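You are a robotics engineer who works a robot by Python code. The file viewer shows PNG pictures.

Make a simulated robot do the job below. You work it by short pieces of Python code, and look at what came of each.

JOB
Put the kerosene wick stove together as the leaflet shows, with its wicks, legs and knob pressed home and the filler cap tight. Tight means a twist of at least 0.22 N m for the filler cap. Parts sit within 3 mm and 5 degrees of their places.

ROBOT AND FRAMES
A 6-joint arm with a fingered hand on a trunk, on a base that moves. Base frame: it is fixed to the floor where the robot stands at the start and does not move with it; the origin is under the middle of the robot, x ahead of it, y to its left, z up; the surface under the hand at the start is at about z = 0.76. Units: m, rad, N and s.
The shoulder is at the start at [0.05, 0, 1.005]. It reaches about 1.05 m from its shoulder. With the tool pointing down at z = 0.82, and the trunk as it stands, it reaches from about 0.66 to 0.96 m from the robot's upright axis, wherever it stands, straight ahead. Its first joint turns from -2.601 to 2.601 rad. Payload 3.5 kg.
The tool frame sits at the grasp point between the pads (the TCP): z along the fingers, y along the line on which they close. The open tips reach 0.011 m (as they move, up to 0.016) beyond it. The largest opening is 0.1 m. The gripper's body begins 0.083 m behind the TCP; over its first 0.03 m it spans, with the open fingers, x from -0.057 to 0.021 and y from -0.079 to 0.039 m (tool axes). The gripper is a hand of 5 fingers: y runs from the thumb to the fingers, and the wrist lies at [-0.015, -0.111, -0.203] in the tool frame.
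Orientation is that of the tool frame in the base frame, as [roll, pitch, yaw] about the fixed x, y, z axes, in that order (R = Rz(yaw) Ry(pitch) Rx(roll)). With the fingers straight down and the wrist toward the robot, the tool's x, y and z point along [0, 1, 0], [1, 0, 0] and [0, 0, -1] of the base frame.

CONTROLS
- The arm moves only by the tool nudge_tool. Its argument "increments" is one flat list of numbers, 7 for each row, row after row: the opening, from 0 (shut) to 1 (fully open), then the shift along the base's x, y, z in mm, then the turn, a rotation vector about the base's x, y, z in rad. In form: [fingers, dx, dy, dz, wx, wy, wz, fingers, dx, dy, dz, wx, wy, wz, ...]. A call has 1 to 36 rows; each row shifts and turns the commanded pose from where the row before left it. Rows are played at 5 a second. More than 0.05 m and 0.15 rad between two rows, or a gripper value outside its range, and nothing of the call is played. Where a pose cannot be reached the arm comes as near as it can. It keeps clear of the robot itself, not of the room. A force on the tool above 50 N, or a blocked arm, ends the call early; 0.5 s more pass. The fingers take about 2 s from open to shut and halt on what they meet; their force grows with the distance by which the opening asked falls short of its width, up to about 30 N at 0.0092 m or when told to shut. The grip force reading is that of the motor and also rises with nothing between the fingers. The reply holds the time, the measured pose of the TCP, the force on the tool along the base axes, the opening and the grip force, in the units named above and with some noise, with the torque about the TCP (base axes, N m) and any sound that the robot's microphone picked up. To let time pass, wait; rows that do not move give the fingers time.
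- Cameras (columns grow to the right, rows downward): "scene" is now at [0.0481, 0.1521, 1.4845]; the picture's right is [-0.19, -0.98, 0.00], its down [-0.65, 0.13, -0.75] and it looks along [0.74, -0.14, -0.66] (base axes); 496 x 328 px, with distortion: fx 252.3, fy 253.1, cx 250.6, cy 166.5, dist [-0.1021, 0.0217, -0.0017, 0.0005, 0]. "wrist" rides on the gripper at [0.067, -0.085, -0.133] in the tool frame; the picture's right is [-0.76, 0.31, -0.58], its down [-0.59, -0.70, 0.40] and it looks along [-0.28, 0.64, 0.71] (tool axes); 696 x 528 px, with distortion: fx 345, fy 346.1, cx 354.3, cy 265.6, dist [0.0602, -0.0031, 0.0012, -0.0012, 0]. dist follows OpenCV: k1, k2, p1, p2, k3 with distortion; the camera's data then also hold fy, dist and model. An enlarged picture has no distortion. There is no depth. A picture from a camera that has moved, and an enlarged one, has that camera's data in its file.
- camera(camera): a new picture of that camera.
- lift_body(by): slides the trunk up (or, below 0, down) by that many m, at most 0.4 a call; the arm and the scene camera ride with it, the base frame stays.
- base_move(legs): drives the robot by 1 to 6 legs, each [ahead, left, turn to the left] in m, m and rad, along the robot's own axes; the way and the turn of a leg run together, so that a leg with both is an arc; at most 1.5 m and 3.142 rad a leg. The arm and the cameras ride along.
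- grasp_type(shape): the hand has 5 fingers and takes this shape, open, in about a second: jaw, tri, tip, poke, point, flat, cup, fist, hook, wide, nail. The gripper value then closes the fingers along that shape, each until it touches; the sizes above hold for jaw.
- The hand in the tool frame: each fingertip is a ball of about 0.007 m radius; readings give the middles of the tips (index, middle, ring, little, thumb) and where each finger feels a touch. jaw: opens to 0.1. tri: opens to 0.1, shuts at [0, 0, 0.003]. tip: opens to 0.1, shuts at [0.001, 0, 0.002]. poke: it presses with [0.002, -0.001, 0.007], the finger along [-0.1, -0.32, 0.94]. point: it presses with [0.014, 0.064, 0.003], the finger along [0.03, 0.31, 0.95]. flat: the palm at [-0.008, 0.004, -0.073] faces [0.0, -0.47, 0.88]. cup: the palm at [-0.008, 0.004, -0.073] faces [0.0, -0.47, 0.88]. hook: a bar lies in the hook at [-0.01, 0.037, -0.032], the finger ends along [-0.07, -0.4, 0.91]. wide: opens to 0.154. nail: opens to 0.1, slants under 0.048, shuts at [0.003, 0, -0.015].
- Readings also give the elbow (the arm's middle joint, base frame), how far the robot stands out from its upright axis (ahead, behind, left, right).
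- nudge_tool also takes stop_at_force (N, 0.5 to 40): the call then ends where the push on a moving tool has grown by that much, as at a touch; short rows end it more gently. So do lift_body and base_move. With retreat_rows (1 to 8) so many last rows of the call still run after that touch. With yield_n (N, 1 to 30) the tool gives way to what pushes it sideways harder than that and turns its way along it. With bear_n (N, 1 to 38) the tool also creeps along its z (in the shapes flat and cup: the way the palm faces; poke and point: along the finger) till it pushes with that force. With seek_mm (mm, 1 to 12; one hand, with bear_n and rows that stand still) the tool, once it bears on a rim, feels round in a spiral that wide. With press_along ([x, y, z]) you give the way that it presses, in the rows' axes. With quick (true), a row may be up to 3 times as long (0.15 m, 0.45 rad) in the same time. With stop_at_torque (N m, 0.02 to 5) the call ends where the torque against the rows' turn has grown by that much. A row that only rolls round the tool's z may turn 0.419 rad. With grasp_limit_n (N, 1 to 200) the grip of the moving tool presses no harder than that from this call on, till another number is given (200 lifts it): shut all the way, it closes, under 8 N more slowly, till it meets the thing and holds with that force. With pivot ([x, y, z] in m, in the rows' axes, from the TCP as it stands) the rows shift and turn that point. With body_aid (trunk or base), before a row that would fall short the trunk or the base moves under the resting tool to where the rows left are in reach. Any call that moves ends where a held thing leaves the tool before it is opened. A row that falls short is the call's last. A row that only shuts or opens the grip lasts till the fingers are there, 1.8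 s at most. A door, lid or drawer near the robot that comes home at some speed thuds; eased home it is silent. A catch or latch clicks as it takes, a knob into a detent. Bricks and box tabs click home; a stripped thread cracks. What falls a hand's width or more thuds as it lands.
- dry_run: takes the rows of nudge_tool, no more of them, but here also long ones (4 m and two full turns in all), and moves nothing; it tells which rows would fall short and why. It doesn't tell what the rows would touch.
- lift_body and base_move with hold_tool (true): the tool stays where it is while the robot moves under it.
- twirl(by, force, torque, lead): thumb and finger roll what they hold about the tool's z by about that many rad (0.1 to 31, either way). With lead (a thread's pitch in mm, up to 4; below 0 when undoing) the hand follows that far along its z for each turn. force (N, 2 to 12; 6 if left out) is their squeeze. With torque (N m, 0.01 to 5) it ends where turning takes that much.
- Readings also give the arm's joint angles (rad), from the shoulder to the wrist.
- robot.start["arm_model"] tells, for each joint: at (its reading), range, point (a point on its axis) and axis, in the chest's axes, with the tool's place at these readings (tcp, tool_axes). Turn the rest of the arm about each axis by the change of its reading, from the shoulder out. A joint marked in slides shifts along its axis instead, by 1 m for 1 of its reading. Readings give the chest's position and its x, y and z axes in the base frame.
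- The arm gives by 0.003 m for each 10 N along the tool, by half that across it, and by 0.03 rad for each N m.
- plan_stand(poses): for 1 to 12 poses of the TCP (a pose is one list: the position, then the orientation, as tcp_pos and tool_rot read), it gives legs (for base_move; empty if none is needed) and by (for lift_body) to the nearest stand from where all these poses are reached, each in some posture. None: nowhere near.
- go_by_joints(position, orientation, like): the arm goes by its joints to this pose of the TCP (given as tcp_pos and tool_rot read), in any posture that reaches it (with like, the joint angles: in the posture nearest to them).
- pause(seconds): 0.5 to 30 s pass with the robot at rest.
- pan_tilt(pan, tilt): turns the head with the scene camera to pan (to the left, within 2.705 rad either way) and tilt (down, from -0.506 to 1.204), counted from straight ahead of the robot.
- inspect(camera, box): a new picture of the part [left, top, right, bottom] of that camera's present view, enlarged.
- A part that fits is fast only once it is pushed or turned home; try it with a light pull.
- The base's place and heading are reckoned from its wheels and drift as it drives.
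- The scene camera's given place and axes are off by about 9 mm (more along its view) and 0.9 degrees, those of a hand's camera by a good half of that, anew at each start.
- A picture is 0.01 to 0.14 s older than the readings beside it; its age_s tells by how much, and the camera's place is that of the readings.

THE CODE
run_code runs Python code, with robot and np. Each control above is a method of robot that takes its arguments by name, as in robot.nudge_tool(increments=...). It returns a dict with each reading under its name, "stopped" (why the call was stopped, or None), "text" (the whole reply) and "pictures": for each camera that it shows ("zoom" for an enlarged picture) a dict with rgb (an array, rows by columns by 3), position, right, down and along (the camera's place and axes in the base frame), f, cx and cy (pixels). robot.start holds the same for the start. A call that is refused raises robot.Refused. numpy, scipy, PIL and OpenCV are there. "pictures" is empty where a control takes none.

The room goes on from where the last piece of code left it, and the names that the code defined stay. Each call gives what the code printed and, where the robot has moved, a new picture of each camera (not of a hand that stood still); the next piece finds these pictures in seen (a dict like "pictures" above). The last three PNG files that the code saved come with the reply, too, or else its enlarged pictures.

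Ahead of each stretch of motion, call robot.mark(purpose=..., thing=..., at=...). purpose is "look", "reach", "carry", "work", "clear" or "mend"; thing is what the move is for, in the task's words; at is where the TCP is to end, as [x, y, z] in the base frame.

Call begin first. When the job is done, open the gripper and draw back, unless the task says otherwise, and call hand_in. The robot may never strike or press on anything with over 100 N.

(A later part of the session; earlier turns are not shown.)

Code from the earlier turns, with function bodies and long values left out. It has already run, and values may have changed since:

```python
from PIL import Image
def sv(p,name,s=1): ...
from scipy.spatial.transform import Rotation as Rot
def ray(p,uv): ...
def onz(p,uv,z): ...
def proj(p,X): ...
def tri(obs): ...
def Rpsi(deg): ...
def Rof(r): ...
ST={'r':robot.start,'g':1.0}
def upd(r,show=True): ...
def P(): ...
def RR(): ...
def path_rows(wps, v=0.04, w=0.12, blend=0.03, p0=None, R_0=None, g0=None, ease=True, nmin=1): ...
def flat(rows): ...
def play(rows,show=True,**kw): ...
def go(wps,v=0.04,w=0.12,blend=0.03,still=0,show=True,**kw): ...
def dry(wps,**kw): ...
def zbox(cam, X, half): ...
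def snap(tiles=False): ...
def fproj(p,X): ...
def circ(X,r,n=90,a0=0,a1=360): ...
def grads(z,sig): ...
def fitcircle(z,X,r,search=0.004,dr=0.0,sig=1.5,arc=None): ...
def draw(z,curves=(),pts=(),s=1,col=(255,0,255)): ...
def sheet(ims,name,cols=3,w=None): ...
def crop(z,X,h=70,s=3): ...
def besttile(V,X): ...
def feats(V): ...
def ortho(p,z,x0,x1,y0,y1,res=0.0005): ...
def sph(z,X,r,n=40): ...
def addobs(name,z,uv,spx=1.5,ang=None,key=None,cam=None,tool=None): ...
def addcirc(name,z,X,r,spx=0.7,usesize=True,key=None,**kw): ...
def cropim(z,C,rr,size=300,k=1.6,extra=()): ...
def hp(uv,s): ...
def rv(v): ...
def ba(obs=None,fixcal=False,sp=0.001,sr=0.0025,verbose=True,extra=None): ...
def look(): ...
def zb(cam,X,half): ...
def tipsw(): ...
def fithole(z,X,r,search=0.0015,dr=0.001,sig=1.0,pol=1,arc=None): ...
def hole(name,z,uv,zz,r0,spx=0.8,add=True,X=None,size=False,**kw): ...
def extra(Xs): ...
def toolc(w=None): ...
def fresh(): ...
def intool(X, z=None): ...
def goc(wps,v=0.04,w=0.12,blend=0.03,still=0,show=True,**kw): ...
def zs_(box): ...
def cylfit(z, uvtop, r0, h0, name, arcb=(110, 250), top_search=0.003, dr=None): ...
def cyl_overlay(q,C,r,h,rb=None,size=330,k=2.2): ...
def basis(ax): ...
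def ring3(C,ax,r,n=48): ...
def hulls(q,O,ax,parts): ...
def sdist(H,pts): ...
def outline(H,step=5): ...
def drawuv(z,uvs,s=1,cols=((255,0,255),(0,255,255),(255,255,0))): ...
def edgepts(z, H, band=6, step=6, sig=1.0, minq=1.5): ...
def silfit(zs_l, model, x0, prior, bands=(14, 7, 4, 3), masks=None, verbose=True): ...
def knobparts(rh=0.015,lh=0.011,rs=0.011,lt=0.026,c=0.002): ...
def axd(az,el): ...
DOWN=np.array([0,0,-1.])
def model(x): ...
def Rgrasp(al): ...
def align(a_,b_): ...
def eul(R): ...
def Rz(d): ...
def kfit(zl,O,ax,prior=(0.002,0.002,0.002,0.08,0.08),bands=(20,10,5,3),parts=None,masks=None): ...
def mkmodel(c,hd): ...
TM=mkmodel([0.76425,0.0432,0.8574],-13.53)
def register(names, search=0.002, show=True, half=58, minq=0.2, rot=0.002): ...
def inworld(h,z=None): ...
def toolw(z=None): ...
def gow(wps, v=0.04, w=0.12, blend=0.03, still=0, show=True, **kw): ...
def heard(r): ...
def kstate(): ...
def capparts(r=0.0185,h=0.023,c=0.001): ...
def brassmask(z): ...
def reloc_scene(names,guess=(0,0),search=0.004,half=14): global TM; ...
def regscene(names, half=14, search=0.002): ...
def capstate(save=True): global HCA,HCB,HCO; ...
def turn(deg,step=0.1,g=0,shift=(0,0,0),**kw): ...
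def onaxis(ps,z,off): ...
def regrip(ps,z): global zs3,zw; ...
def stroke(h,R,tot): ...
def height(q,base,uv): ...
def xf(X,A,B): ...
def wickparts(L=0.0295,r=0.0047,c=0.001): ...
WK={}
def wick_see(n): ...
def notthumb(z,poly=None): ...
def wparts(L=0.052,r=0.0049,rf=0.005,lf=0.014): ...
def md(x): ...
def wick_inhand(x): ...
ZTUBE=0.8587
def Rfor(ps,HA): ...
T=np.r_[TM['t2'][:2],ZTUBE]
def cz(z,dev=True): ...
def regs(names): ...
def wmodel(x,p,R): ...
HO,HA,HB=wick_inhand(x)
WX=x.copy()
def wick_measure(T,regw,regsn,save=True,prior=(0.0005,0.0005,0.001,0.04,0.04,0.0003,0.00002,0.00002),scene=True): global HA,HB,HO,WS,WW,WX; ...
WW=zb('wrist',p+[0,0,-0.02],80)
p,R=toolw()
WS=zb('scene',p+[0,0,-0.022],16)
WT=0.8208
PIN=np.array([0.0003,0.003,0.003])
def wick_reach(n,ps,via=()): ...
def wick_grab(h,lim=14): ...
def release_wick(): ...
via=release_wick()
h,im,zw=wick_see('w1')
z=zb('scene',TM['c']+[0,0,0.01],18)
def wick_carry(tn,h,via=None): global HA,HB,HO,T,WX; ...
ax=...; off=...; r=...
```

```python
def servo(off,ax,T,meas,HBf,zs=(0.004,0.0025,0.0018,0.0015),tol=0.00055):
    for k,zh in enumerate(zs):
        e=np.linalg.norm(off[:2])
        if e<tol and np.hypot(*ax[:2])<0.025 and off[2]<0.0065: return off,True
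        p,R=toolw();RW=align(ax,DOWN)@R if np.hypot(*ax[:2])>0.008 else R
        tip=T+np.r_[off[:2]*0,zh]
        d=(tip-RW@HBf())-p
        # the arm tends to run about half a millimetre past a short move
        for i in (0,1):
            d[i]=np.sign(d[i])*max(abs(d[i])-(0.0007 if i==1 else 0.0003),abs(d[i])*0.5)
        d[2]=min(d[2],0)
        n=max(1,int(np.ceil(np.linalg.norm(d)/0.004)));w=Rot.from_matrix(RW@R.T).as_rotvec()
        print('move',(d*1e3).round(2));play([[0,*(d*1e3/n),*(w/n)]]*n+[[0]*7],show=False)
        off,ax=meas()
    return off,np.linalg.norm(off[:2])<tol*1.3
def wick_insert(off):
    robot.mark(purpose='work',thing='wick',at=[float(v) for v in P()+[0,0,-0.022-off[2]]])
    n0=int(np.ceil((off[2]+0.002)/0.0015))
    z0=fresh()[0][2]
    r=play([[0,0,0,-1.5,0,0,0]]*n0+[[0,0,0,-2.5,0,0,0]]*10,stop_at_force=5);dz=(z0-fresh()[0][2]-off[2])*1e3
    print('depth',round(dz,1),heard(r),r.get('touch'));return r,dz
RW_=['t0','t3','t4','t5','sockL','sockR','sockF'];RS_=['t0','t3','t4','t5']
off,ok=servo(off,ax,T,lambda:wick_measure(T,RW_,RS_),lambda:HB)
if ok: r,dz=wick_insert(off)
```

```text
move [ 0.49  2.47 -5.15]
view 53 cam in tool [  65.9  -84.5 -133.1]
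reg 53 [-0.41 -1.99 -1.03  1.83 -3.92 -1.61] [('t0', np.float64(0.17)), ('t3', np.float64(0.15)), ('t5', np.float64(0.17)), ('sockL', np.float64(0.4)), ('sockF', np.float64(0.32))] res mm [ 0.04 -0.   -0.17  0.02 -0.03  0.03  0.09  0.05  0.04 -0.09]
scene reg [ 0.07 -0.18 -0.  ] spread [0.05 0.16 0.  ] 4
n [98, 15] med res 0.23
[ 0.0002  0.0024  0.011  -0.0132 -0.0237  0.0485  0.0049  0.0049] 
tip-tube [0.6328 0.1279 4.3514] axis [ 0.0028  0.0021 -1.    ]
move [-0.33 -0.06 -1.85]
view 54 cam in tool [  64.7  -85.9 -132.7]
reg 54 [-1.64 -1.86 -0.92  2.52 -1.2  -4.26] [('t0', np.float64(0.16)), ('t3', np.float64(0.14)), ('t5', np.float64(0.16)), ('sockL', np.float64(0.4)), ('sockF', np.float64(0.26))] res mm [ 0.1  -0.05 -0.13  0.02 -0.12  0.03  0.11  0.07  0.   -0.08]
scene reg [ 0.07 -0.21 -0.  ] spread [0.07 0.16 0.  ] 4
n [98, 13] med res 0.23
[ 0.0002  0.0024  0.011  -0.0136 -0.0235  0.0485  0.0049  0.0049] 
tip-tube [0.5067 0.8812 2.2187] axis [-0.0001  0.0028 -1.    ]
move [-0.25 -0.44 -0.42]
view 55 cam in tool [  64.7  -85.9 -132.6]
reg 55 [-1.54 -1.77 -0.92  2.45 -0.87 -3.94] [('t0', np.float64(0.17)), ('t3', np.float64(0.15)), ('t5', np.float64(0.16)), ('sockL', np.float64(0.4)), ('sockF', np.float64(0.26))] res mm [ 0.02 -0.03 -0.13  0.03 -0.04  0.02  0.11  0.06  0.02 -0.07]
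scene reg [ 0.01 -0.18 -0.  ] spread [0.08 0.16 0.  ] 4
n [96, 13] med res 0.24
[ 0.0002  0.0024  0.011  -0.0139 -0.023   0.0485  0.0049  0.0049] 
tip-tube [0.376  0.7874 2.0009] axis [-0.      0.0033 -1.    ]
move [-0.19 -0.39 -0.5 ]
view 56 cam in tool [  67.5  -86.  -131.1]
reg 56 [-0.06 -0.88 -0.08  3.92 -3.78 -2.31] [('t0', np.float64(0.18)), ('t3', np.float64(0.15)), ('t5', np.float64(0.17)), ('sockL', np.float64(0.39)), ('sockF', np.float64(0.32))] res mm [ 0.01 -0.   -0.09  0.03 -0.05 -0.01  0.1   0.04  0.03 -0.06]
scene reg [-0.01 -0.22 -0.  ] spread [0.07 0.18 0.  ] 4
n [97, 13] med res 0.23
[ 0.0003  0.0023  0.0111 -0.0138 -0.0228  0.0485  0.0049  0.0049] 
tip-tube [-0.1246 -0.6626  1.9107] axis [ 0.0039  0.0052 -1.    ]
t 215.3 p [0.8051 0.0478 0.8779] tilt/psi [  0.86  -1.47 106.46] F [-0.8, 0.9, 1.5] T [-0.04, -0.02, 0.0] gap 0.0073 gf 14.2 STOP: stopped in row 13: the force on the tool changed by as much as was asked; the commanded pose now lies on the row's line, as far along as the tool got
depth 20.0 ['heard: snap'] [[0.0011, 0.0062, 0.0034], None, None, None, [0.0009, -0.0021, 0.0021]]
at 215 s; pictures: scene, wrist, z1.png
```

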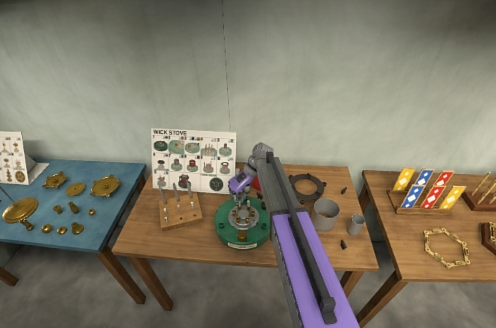

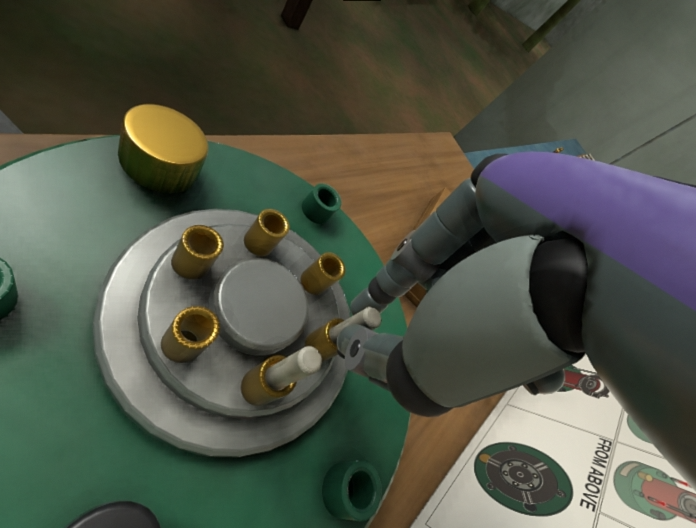

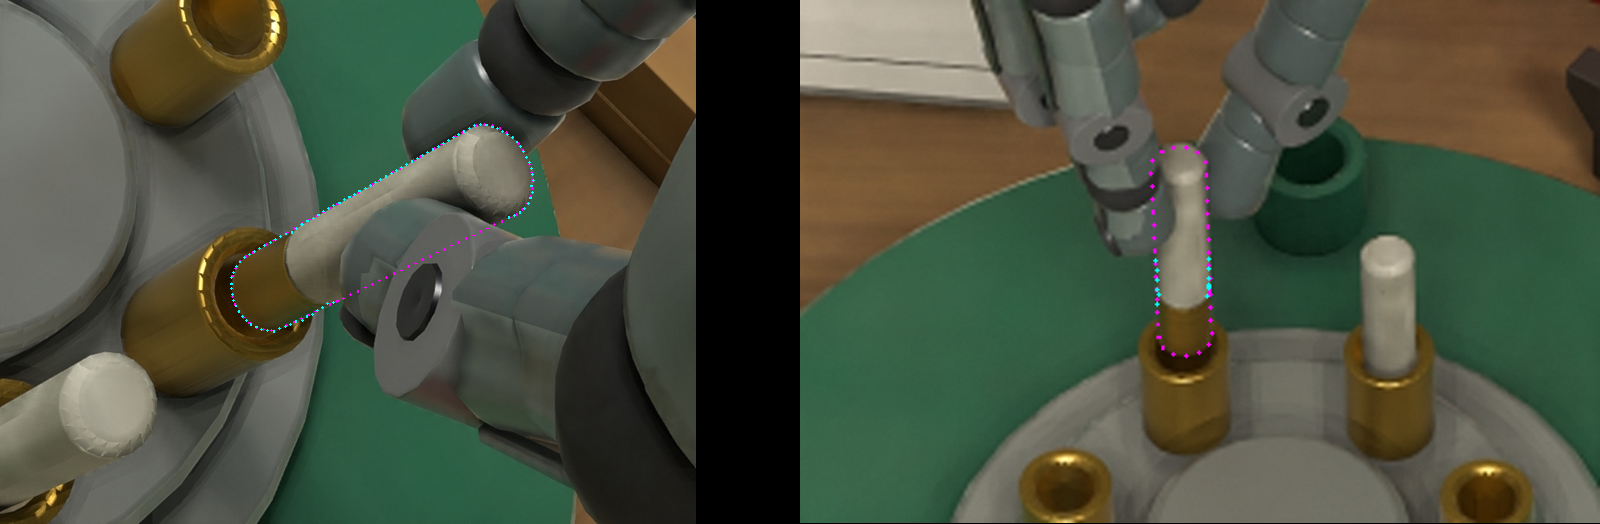

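```python
via=release_wick()
r=wick_reach('w2',40,via=via+[([0.82,0.31,0.905],46,0.27)])
h,im,zw=wick_see('w2')
z=zb('scene',TM['c']+[0,0,0.01],18);sheet([im,Image.fromarray(z['rgb'])],'z1.png')
```

```text
gap 0.0165 [-0.3, -0.7, 1.0]
t 219.1 p [0.8328 0.3629 0.8148] tilt/psi [-0.11 -0.09 40.  ] F [-0.1, 0.8, 0.8] T [-0.01, 0.0, 0.0] gap 0.0289 gf 0.2 STOP: None
   cam-based [0.8325 0.3628 0.8131] [-0.23 -0.12 39.96] err mm [ 0.7  1.3 -0.7]
view 57 cam in tool [  65.9  -85.4 -131.2]
n [112] med res 0.49
w2 [0.8328 0.364  0.8206] in hand [ 0.6998  1.0607 -7.4882]
at 219 s; pictures: scene, wrist, z1.png
```

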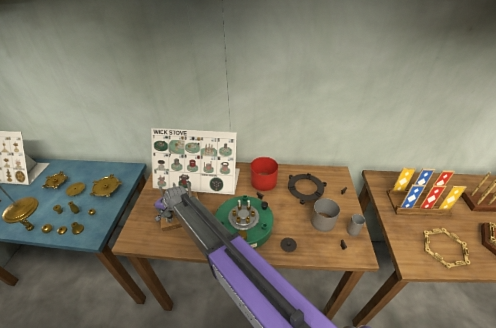

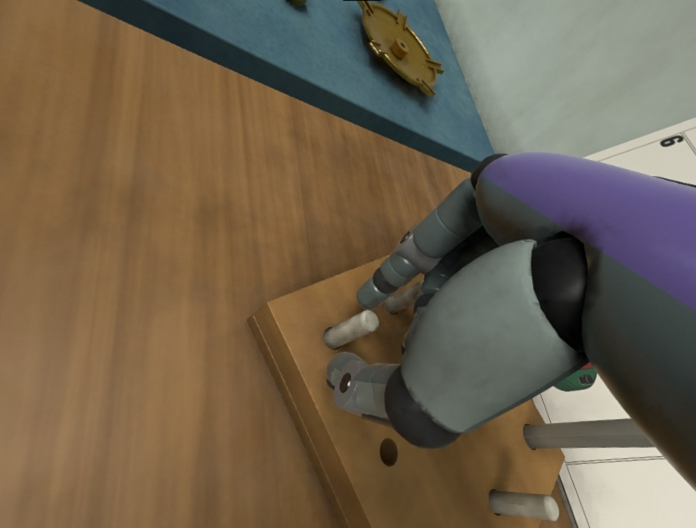

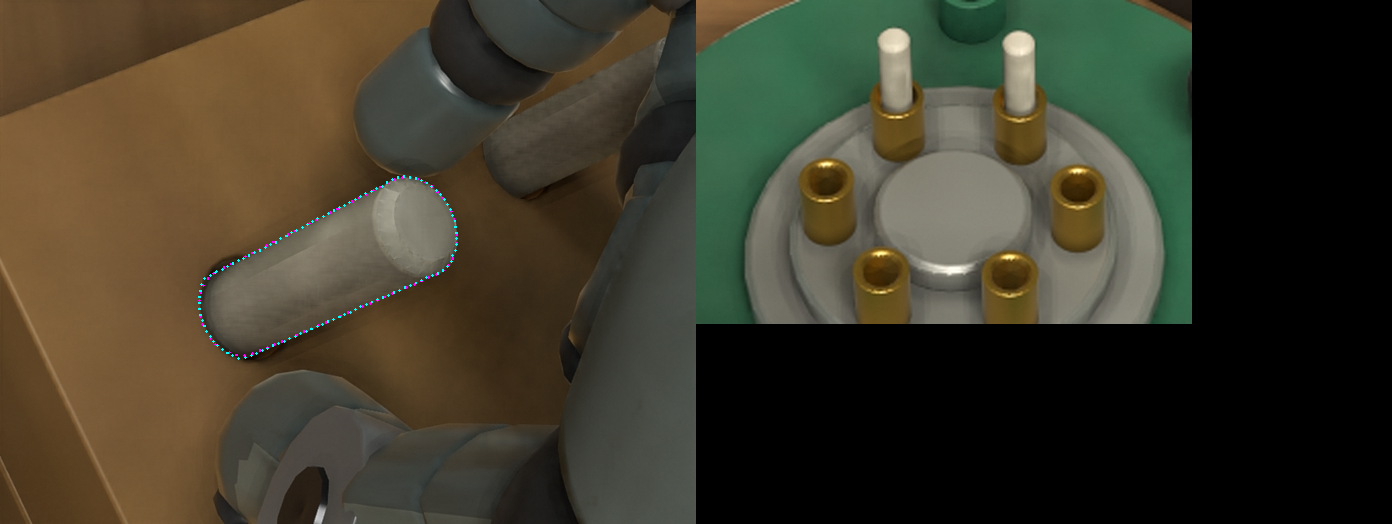

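```python
PIN=np.array([0.0003,0.0018,0.003])
def wick_carry(tn,h,via=None):
    global WX,T,HO,HA,HB
    T=np.r_[TM[tn][:2],ZTUBE]
    WX=np.array([0.0002,0.0026,0.003-h[2],0,-0.02,0.0485,0.0049,0.0049]);HO,HA,HB=wick_inhand(WX)
    robot.mark(purpose='carry',thing='wick',at=[float(T[0]),float(T[1]),0.88])
    p,R=fresh();RW=Rfor(106.5,HA);t=T+[0.0007,0.0015,0.009]-RW@HB
    rows=[[0,0,0,3,0,0,0],[0,0,0,8,0,0,0],[0,0,0,14,0,0,0]]
    via=[(p+[0,0,0.045],R,0),(np.r_[p[:2]+[-0.015,-0.03],0.905],rv([0,0,0.15])@R,0)] if via is None else via
    rows+=path_rows(via+[(np.r_[t[0]+0.01,0.13,0.943],88,0),(t+[0,0.008,0.033],RW,0),(t+[0,0,0.016],RW,0),(t,RW,0)],w=0.135,blend=0.015,p0=p+[0,0,0.025],R_0=R,g0=0)+[[0]*7]
    r=play(rows);print(r['fingertips'][0],r['fingertips'][4],r.get('touch'));return r
P0=(0.0005,0.0008,0.0015,0.06,0.06,0.0003,0.00002,0.00002)
def do_wick(tn,h,RW_,RS_,via=None):
    r=wick_grab(h)
    if not(r.get('touch') and r['touch'][0] and r['touch'][4]): print('no grip');return False
    r=wick_carry(tn,h,via)
    if r['stopped']: return False
    off,ax=wick_measure(T,RW_,RS_,prior=P0)
    if np.linalg.norm(off[:2])>0.007 or np.hypot(*ax[:2])>0.12: print('odd');return False
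    off,ok=servo(off,ax,T,lambda:wick_measure(T,RW_,RS_),lambda:HB,zs=(0.0035,0.002,0.0015),tol=0.0008)
    if not ok: print('not lined up');return False
    r,dz=wick_insert(off);return bool(heard(r)) and dz>18
ok=do_wick('t3',h,['t0','t4','t5','sockL','sockR','sockF'],['t0','t4','t5']);print(ok)
```

```text
t 222.1 p [0.8316 0.3614 0.8137] tilt/psi [-0.11 -0.09 40.  ] F [0.1, -0.1, -0.5] T [0.0, 0.02, 0.04] gap 0.0136 gf 13.8 STOP: None
[0.0002, 0.0132, 0.0032] [0.0009, -0.0061, 0.0024] [[0.0013, 0.0096, 0.0024], None, None, None, [0.001, -0.0008, 0.0012]] [-0.01, -0.13, 0.04]
t 225.7 p [ 0.763  -0.0038  0.9077] tilt/psi [  0.4   -1.12 106.7 ] F [-0.3, -0.1, -0.9] T [0.0, 0.01, -0.01] gap 0.0128 gf 14.1 STOP: None
[0.0002, 0.0132, 0.0032] [0.0009, -0.0061, 0.0024] [[0.0005, 0.0091, 0.0036], None, None, None, [0.0014, 0.0001, 0.002]]
view 58 cam in tool [  66.7  -85.5 -133.3]
reg 58 [ 1.11 -1.09 -1.36  2.46 -2.24 -1.25] [('t4', np.float64(0.15)), ('t5', np.float64(0.2)), ('sockL', np.float64(0.39)), ('sockR', np.float64(0.35)), ('sockF', np.float64(0.34))] res mm [-0.02 -0.15 -0.12 -0.09  0.08 -0.    0.13  0.19 -0.06  0.08]
scene reg [ 0.07 -0.25 -0.  ] spread [0.04 0.11 0.  ] 3
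n [92, 22] med res 0.25
[ 0.0008  0.0034  0.011  -0.0338 -0.0476  0.0485  0.0049  0.0049] 
tip-tube [ 4.3026 -2.0737  8.1621] axis [ 0.0343 -0.0141 -0.9993]
move [-2.62  0.81 -4.74]
view 59 cam in tool [  66.4  -86.5 -133.1]
reg 59 [ 0.83 -0.88 -1.63  1.42  0.47 -3.3 ] [('t4', np.float64(0.14)), ('t5', np.float64(0.2)), ('sockL', np.float64(0.39)), ('sockR', np.float64(0.35)), ('sockF', np.float64(0.33))] res mm [-0.   -0.14 -0.12 -0.09  0.07  0.    0.12  0.17 -0.08  0.08]
scene reg [ 0.12 -0.2  -0.  ] spread [0.03 0.1  0.  ] 3
n [100, 14] med res 0.24
[ 0.0005  0.0038  0.0113 -0.0237 -0.064   0.0485  0.0049  0.0049] 
tip-tube [ 0.309  -0.0142  4.5128] axis [ 0.0042 -0.0207 -0.9998]
t 230.0 p [ 0.7598 -0.0028  0.8786] tilt/psi [  1.78  -2.38 106.58] F [0.4, -2.6, 1.3] T [-0.01, 0.0, 0.0] gap 0.0129 gf 13.8 STOP: stopped in row 15: the force on the tool changed by as much as was asked; the commanded pose now lies on the row's line, as far along as the tool got
depth 21.7 ['heard: snap'] [[0.0005, 0.0092, 0.0026], None, None, None, [0.0013, -0.0016, 0.0019]]
True
at 230 s; pictures: scene, wrist, z1.png
```

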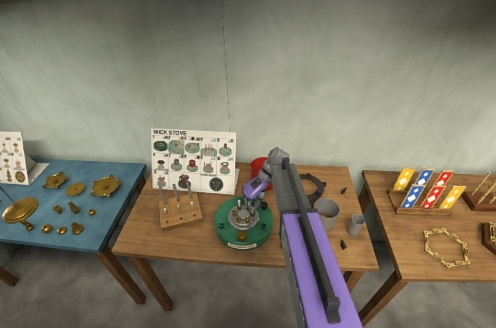

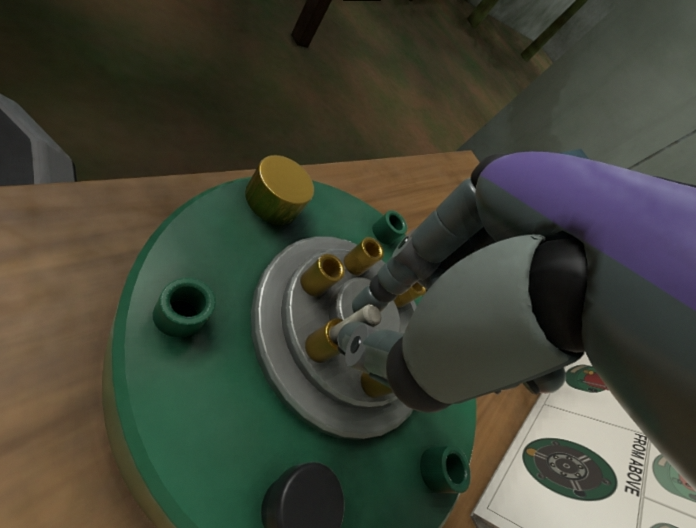

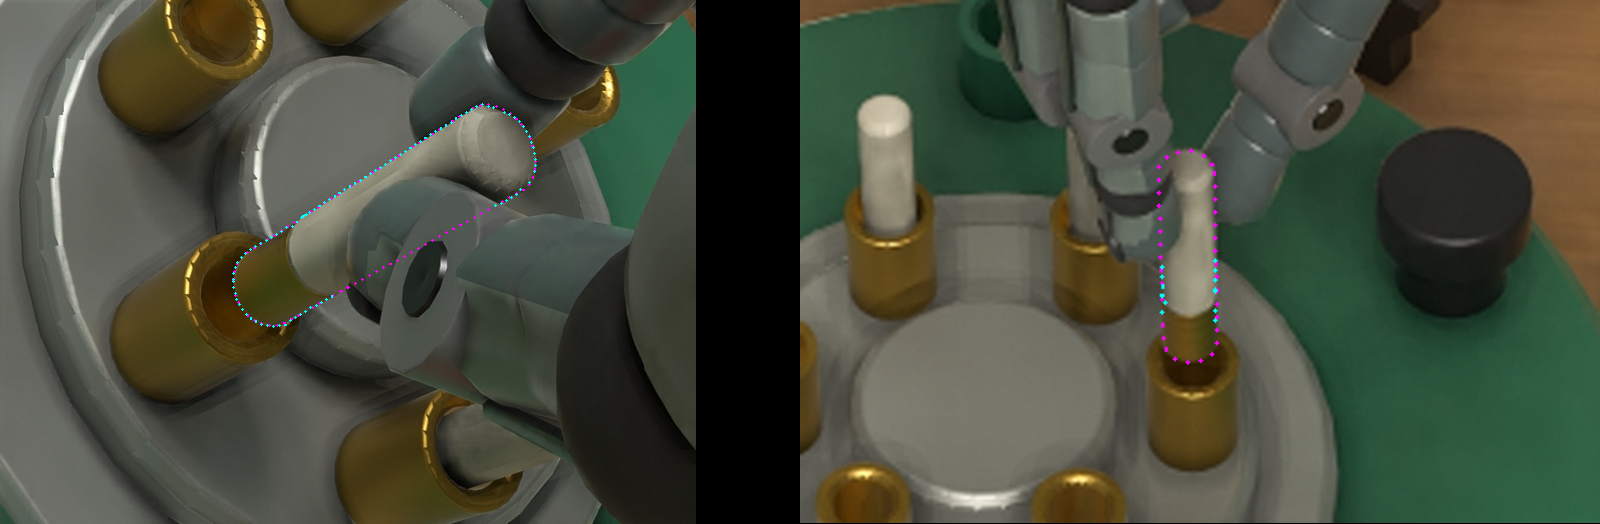

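```python
PIN=np.array([0.0005,0.0026,0.003])
def wick_reach2(n,via):
    ps=4;W=WK[n];R=Rpsi(ps);t=W+[0,0,-0.0100]-R@PIN
    robot.mark(purpose='reach',thing='wick',at=[float(v) for v in t])
    r=goc(list(via)+[([0.83,t[1]-0.05,0.93],25,0.27),(t+[-0.018,0,0.085],ps,0.27),(t+[-0.004,0,0.04],ps,0.27),(t+[0,0,0.022],ps,0.27)],v=0.04,w=0.135,blend=0.015,show=False)
    if r['stopped']: print(r['stopped']);return r
    return goc([(t,ps,0.27)],v=0.008,stop_at_force=5)
via=release_wick()
r=wick_reach2('w3',via)
h,im,zw=wick_see('w3')
z=zb('scene',TM['c']+[0,0,0.01],18);sheet([im,Image.fromarray(z['rgb'])],'z1.png')
```

```text
gap 0.0161 [0.0, -1.2, 0.8]
t 236.0 p [0.8915 0.2483 0.812 ] tilt/psi [0.34 0.26 4.14] F [0.2, 0.0, 0.1] T [0.03, 0.01, 0.02] gap 0.0247 gf 0.0 STOP: None
   cam-based [0.8926 0.2488 0.8134] [0.38 0.39 4.07] err mm [-0.7 -0.5 -0.4]
view 60 cam in tool [  66.   -83.5 -134.6]
n [110] med res 0.47
w3 [0.896  0.2509 0.8224] in hand [ 1.8758  3.5296 -9.0467]
at 236 s; pictures: scene, wrist, z1.png
```

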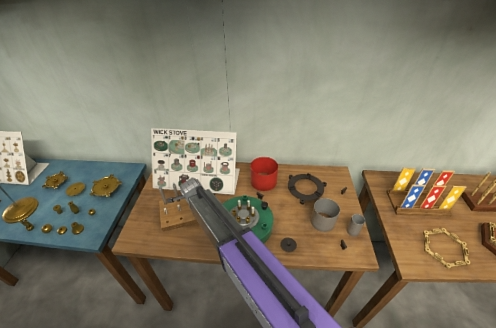

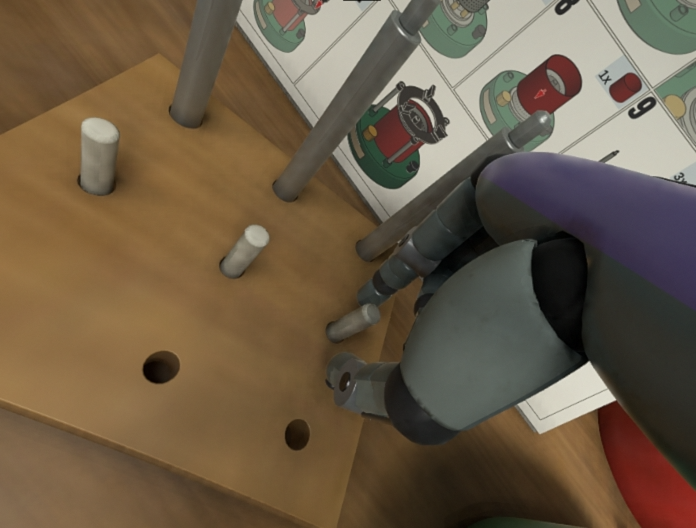

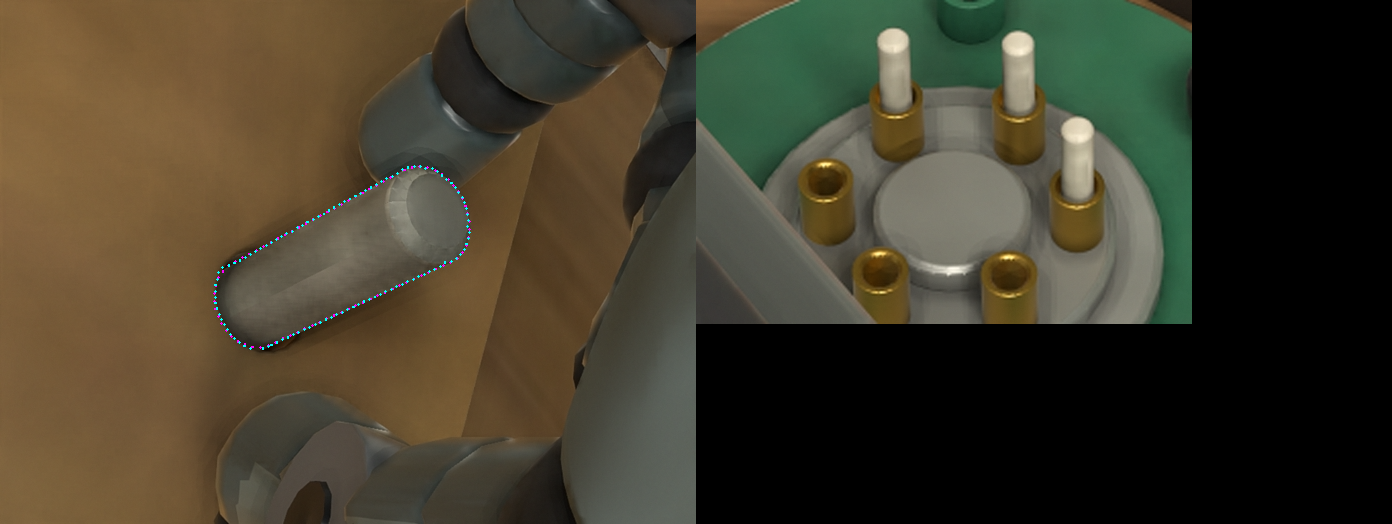

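```python
def via2():
    p,R=toolc();return [(p+[0,0,0.045],R,0),(p+[-0.035,-0.015,0.09],rv([0,0,0.1])@R,0)]
ok=do_wick('t0',h,['t4','t5','sockL','sockF'],['t4','t5','sockR'],via=via2());print(ok)
```

```text
t 238.0 p [0.8928 0.2503 0.8127] tilt/psi [0.29 0.38 4.14] F [-0.1, -0.3, 0.1] T [0.0, -0.02, -0.01] gap 0.0061 gf 13.8 STOP: None
[0.0011, 0.0114, 0.003] [0.001, -0.0067, 0.0034] [[0.0019, 0.0065, 0.0027], None, None, None, [0.0016, -0.001, 0.0031]] [0.28, 0.01, -0.09]
t 242.6 p [0.7792 0.0736 0.9088] tilt/psi [ -0.29  -1.41 106.2 ] F [-0.7, 0.6, 0.1] T [0.0, 0.02, 0.02] gap 0.003 gf 14.1 STOP: None
[0.0011, 0.0114, 0.003] [0.0005, -0.0072, 0.0033] [[0.0012, 0.0067, 0.0031], None, None, None, [0.0014, -0.002, 0.0029]]
view 61 cam in tool [  66.7  -86.4 -132.7]
reg 61 [ 0.76 -0.34 -0.54 -1.76 -1.2   0.62] [('t4', np.float64(0.2)), ('sockL', np.float64(0.38))] res mm [ 0.01  0.01 -0.01 -0.  ]
scene reg [ 0.06 -0.23 -0.  ] spread [0.1  0.26 0.  ] 3
n [38, 16] med res 0.68
[-0.0002  0.0026  0.0124  0.0217 -0.0314  0.0486  0.0042  0.0049] 
tip-tube [ 1.1971 -0.089   9.9498] axis [-0.0122 -0.0133 -0.9998]
move [-1.38 -0.22 -6.47]
view 62 cam in tool [  65.7  -86.4 -132.6]
reg 62 [ 0.92 -0.58 -0.44 -1.66 -1.42  0.53] [('t4', np.float64(0.19)), ('sockL', np.float64(0.38))] res mm [ 0.01  0.02 -0.01 -0.  ]
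scene reg [-0.  -0.3 -0. ] spread [0.07 0.28 0.  ] 3
n [53, 11] med res 0.74
[-0.0002  0.0019  0.0128  0.0608  0.0005  0.0486  0.0042  0.0049] 
tip-tube [-0.7037 -1.1858  4.3799] axis [-0.0499  0.012  -0.9987]
move [-0.93  0.95 -2.3 ]
view 63 cam in tool [  66.3  -85.9 -133.5]
reg 63 [ 1.26 -1.73 -0.16 -1.97 -2.2  -0.84] [('t4', np.float64(0.16)), ('sockL', np.float64(0.37))] res mm [-0.01  0.02  0.01 -0.  ]
scene reg [ 0.01 -0.19 -0.  ] spread [0.11 0.29 0.  ] 3
n [62, 8] med res 0.6
[-0.0005  0.0015  0.0131  0.0895  0.0117  0.0486  0.0042  0.0049] 
tip-tube [-0.806  -0.5916  2.2495] axis [-0.0262  0.0062 -0.9996]
move [-0.1   0.42 -0.73]
view 64 cam in tool [  66.2  -87.1 -133.4]
reg 64 [ 1.22 -0.77  0.1  -0.48 -2.09 -0.65] [('t4', np.float64(0.16)), ('sockL', np.float64(0.37))] res mm [-0.    0.02  0.01 -0.  ]
scene reg [ 0.15 -0.29 -0.  ] spread [0.12 0.32 0.  ] 3
n [56, 9] med res 0.48
[-0.0007  0.0015  0.0129  0.0943  0.011   0.0486  0.0042  0.0049] 
tip-tube [ 0.5972 -1.1586  2.1568] axis [-0.0061 -0.0023 -1.    ]
not lined up
False
at 245 s; pictures: scene, wrist, z1.png
```

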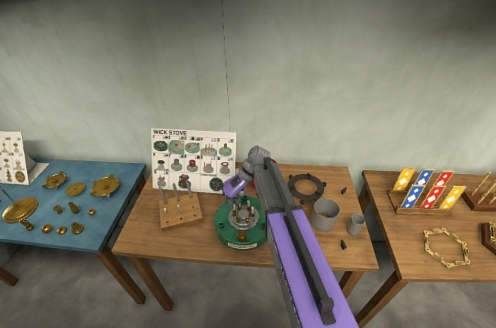

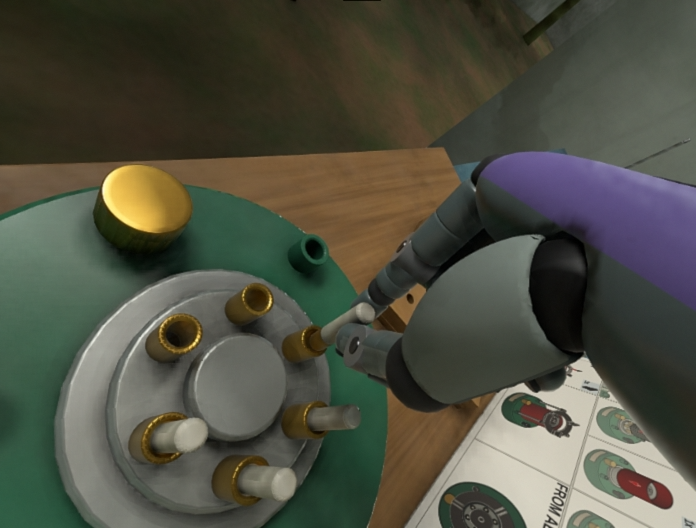

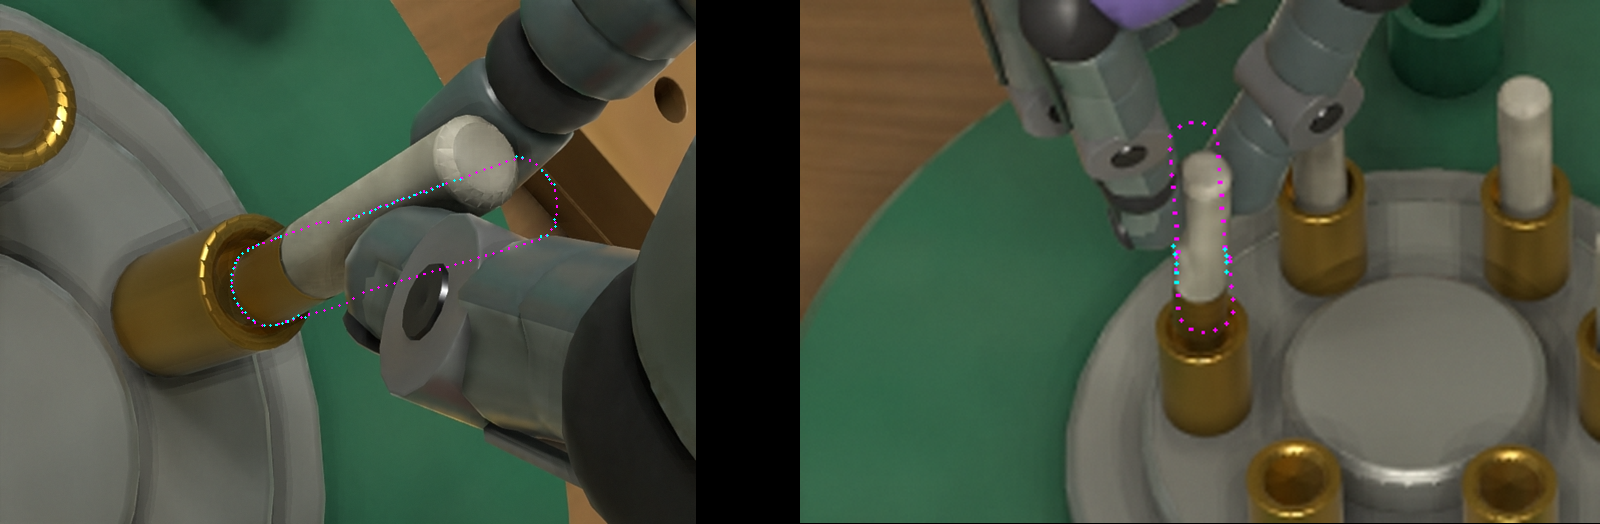

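```python
p,R=toolw();qs=cz(WS);v0=150;v1=188
best=None
for x0,tx in [(0.003,-0.1),(0.002,-0.08),(0.004,-0.12)]:
    W0_=np.array([x0,0.003,0.0122,tx,-0.03,0.0485,0.0049,0.0049])
    x,ims=silfit([WW,WS],lambda x:wmodel(x,p,R),W0_,(0.002,0.002,0.002,0.06,0.06,0.0001,0.00001,0.00001),bands=(16,10,5,3),masks=[notthumb(WW),lambda e:(e[:,1]<v1)&((e[:,1]>v0)|(e[:,1]<112))]);print(x)
WX=x.copy();HO,HA,HB=wick_inhand(x);print('tip-tube',(p+R@HB-T)*1e3,'axis',R@HA);print(ST['r']['fingertips'],ST['r'].get('touch'),ST['r']['ft_force'])
sheet([ims[0],ims[1].resize((800,523))],'z1.png')
```

```text
n [98, 24] med res 0.32
[ 0.0037  0.0028  0.0113 -0.0542  0.0035  0.0485  0.0049  0.0049]
n [98, 25] med res 0.31
[ 0.0037  0.0028  0.0114 -0.0542  0.0034  0.0485  0.0049  0.0049]
n [98, 24] med res 0.34
[ 0.0038  0.0028  0.0113 -0.0544  0.0034  0.0485  0.0049  0.0049]
tip-tube [1.3282 0.067  0.6277] axis [ 0.138   0.0316 -0.9899]
[[0.0011, 0.0114, 0.003], [-0.0078, -0.0154, -0.049], [-0.0225, -0.0194, -0.0551], [-0.0319, -0.018, -0.0629], [0.001, -0.007, 0.0028]] [[0.0016, 0.0071, 0.0036], None, None, None, [0.003, -0.0016, 0.0028]] [-0.4, 0.1, -1.1]
at 245 s; pictures: z1.png
```

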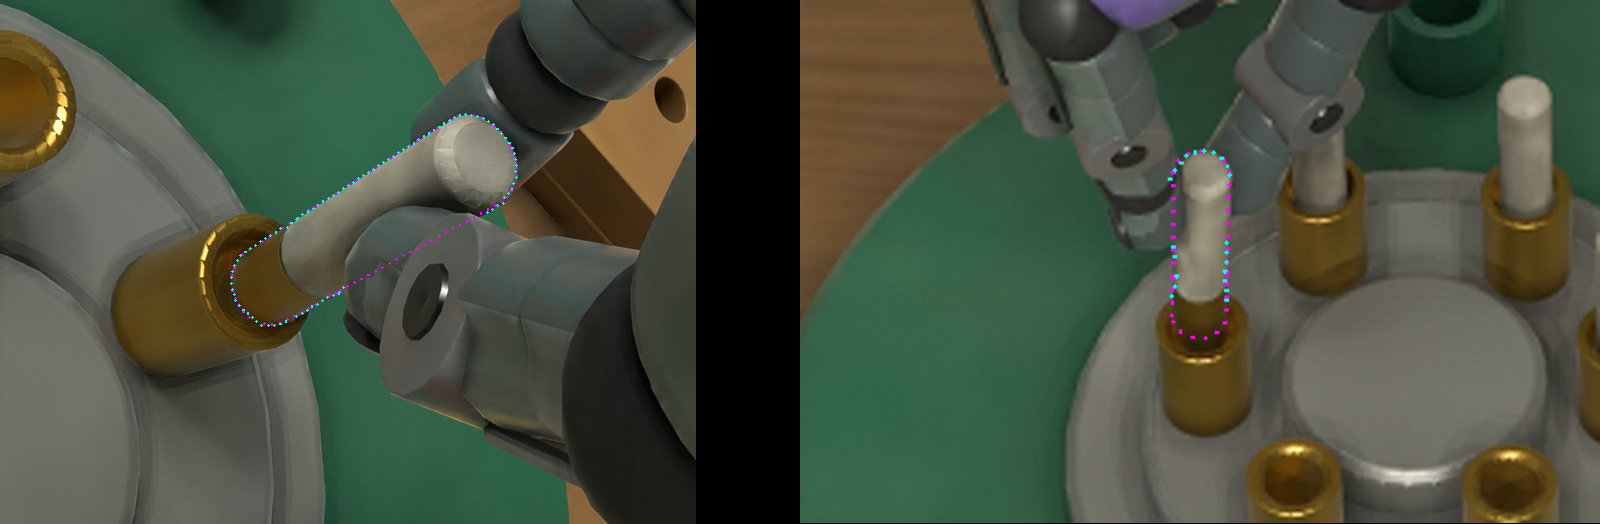

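```python
robot.mark(purpose='mend',thing='wick',at=[float(T[0]),float(T[1]),0.90])
RW=align(R@HA,DOWN)@R
r=gow([(T+[0.0003,0.0,0.003]-RW@HB,RW,0)],v=0.003,w=0.05,still=1)
RW_=['t4','t5','sockL','sockF'];RS_=['t4','t5','sockR']
off,ax=wick_measure(T,RW_,RS_,prior=(0.001,0.001,0.001,0.04,0.04,0.0001,0.00001,0.00001))
```

```text
t 246.0 p [0.7823 0.0743 0.9008] tilt/psi [  3.21  -0.03 106.36] F [-0.7, 0.3, -1.1] T [0.0, 0.04, 0.01] gap 0.003 gf 13.7 STOP: None
view 65 cam in tool [  67.8  -85.9 -133.1]
reg 65 [ 0.3  -1.3   0.2  -0.17 -2.17 -6.84] [('t5', np.float64(0.15)), ('sockL', np.float64(0.39))] res mm [-0.08 -0.02  0.07  0.03]
scene reg [ 0.1   0.04 -0.  ] spread [0.04 0.25 0.  ] 3
n [96, 15] med res 0.28
[ 0.0037  0.0029  0.0112 -0.0579  0.0094  0.0485  0.0049  0.0049] 
tip-tube [ 0.4366 -0.2494  2.5366] axis [ 0.0027  0.0101 -0.9999]
at 246 s; pictures: scene, wrist, z1.png
```

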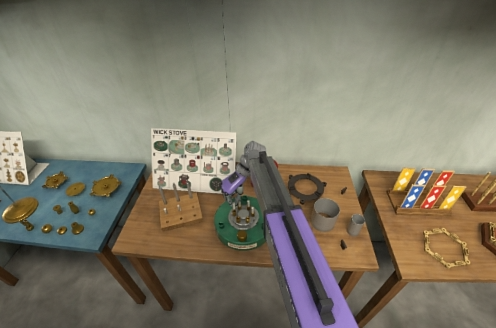

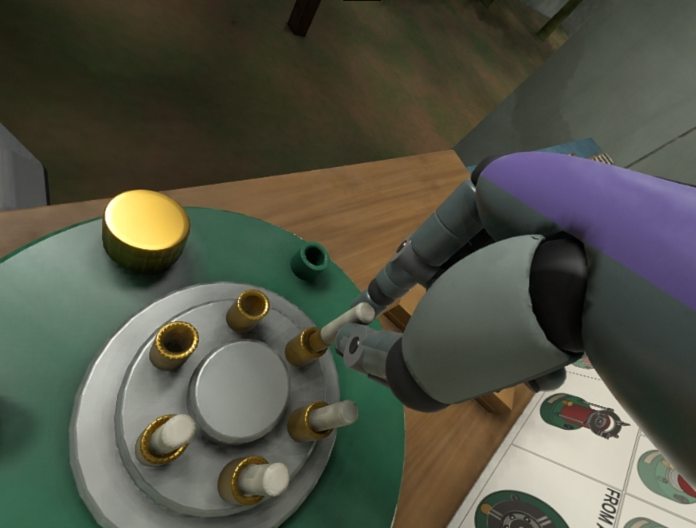

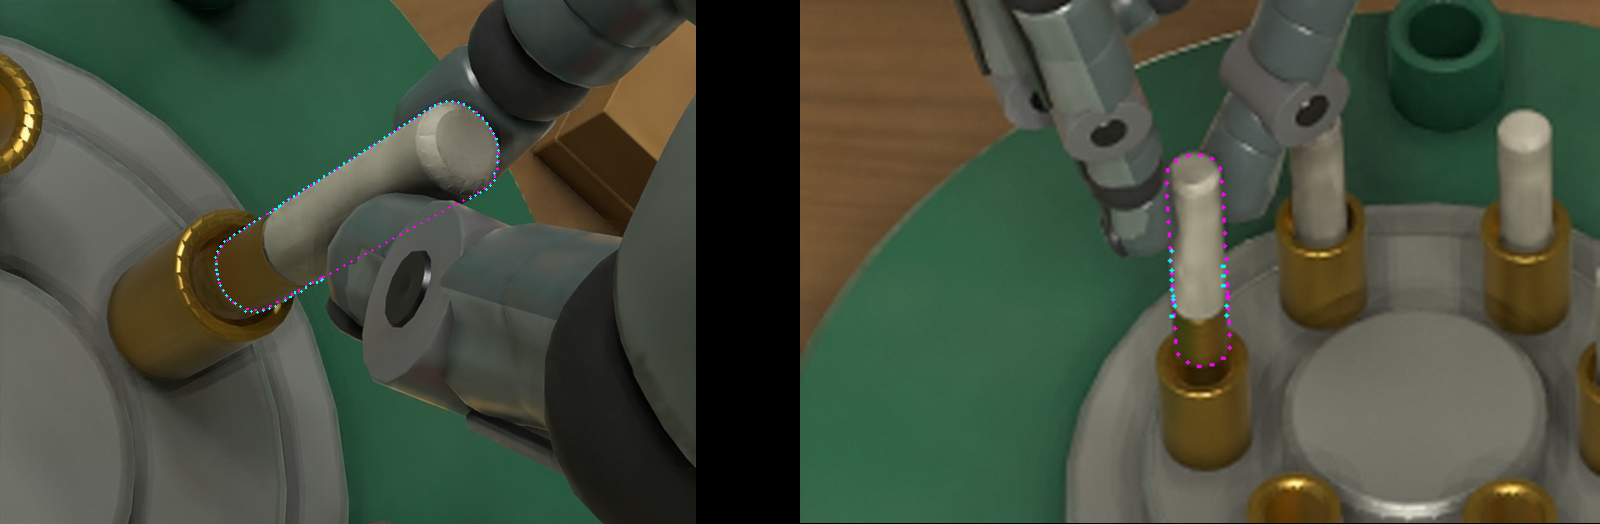

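```python
r,dz=wick_insert(off)
V=look();p,R=toolc();WS=zb('scene',p+[0,0,-0.012],16);sv(WS,'z1.png')
```

```text
t 249.2 p [0.7799 0.0747 0.8777] tilt/psi [  3.15  -0.03 106.36] F [-1.9, 0.3, 1.1] T [0.0, 0.01, 0.0] gap 0.003 gf 14.1 STOP: stopped in row 14: the force on the tool changed by as much as was asked; the commanded pose now lies on the row's line, as far along as the tool got
depth 21.1 ['heard: snap'] [[0.0018, 0.0064, 0.0031], None, None, None, [0.002, -0.0013, 0.003]]
view 66 cam in tool [  64.4  -85.6 -132.8]
at 249 s; pictures: scene, wrist, z1.png
```

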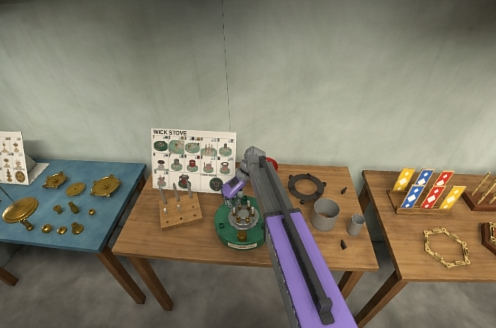

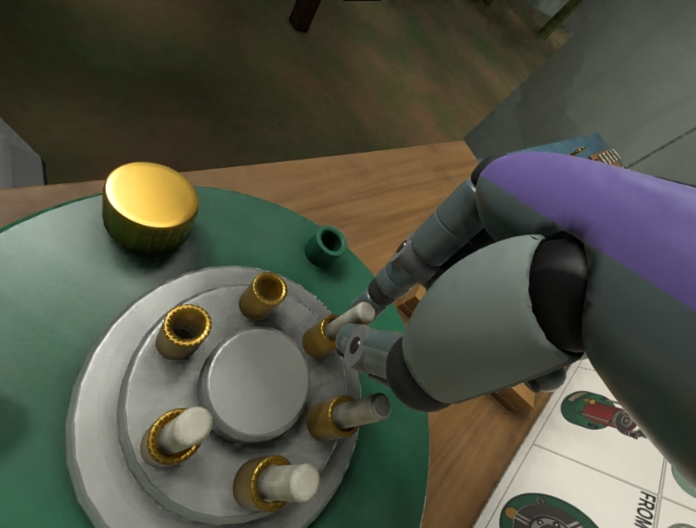

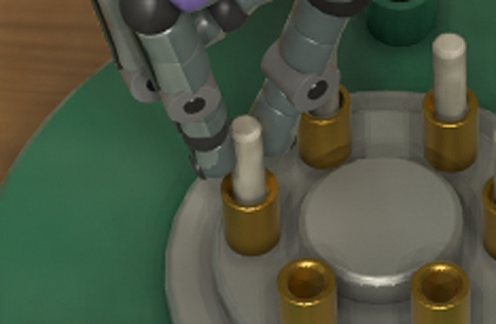

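```python
def inliers(zl,model,x,masks):
    n=0
    for i,z in enumerate(zl):
        q=cz(z);H=hulls(q,*model(x));e=edgepts(q,H,band=3)
        if masks[i] is not None and len(e): e=e[masks[i](e)]
        if len(e): n+=int((np.abs(sdist(H,e))<1.0).sum())
    return n
def wick_measure(T,regw,regsn,save=True,prior=None,first=False):
    global WX,HO,HA,HB,WW,WS
    V=look();register(regw,search=0.004,minq=0.13,rot=0.004)
    p,R=toolw();WW=zb('wrist',p+[0,0,-0.02],80);regs(regsn);WS=zb('scene',p+[0,0,-0.022],16);qs=cz(WS)
    v0=fproj(qs,p+[0,0,-0.012])[0][1]+14;v1=fproj(qs,T)[0][1]-24
    zl=[WW,WS];mk=[notthumb(WW),lambda e:(e[:,1]>v0)&(e[:,1]<v1)];md=lambda x:wmodel(x,p,R)
    pr=(0.001,0.001,0.0015,0.05,0.05,0.0001,0.00001,0.00001);best=None
    for dx,dt in [(0,0),(0.002,-0.05),(-0.002,0.05),(0.0035,-0.08),(-0.0035,0.08)]:
        x0=WX.copy();x0[0]+=dx;x0[3]+=dt;x0[5:]=[0.0485,0.0049,0.0049]
        x,ims=silfit(zl,md,x0,pr,bands=(14,8,4,3),masks=mk,verbose=False);n=inliers(zl,md,x,mk)
        if best is None or n>best[0]: best=(n,x,ims)
        if n>=98: break
    n,x,ims=best;WX=x.copy();HO,HA,HB=wick_inhand(x);off=(p+R@HB-T);print('inliers',n,x[:5],'tip-tube',off*1e3,'axis',R@HA)
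    if save: sheet([ims[0]]+[i.resize((800,523)) for i in ims[1:]],'z1.png')
    if n<85: raise RuntimeError('poor fit')
    return off,R@HA
def centre_wick(n,h):
    for k in range(2):
        if abs(h[0]-PIN[0])<0.0009 and abs(h[1]-PIN[1])<0.0016: break
        p,R=toolc();d=R@np.r_[h[:2]-PIN[:2],0]*1e3
        play([[0.27,d[0],d[1],0,0,0,0],[0.27,0,0,0,0,0,0]],show=False);h,im,zw=wick_see(n)
    return h
def wick_grab(h,lim=14):
    r=play([[0,0,0,0,0,0,0]]*3,grasp_limit_n=lim);print(r['fingertips'][0],r['fingertips'][4],r.get('touch'),r.get('mean force'));return r
via=release_wick()
r=wick_reach2('w4',via)
h,im,zw=wick_see('w4');h=centre_wick('w4',h)
z=zb('scene',TM['c']+[0,0,0.01],18);sheet([im,Image.fromarray(z['rgb'])],'z1.png')
```

```text
gap 0.015 [1.0, 0.4, 0.4]
t 255.4 p [0.8851 0.3087 0.8141] tilt/psi [0.29 0.03 3.74] F [0.3, -0.2, -0.1] T [0.0, -0.02, 0.01] gap 0.0254 gf 0.1 STOP: None
   cam-based [0.8852 0.3089 0.8135] [0.19 0.05 3.81] err mm [-1.7  0.2 -0.3]
view 67 cam in tool [  65.8  -84.9 -132.3]
n [110] med res 0.47
w4 [0.8888 0.3098 0.8217] in hand [ 0.617   3.6191 -8.1821]
at 255 s; pictures: scene, wrist, z1.png
```

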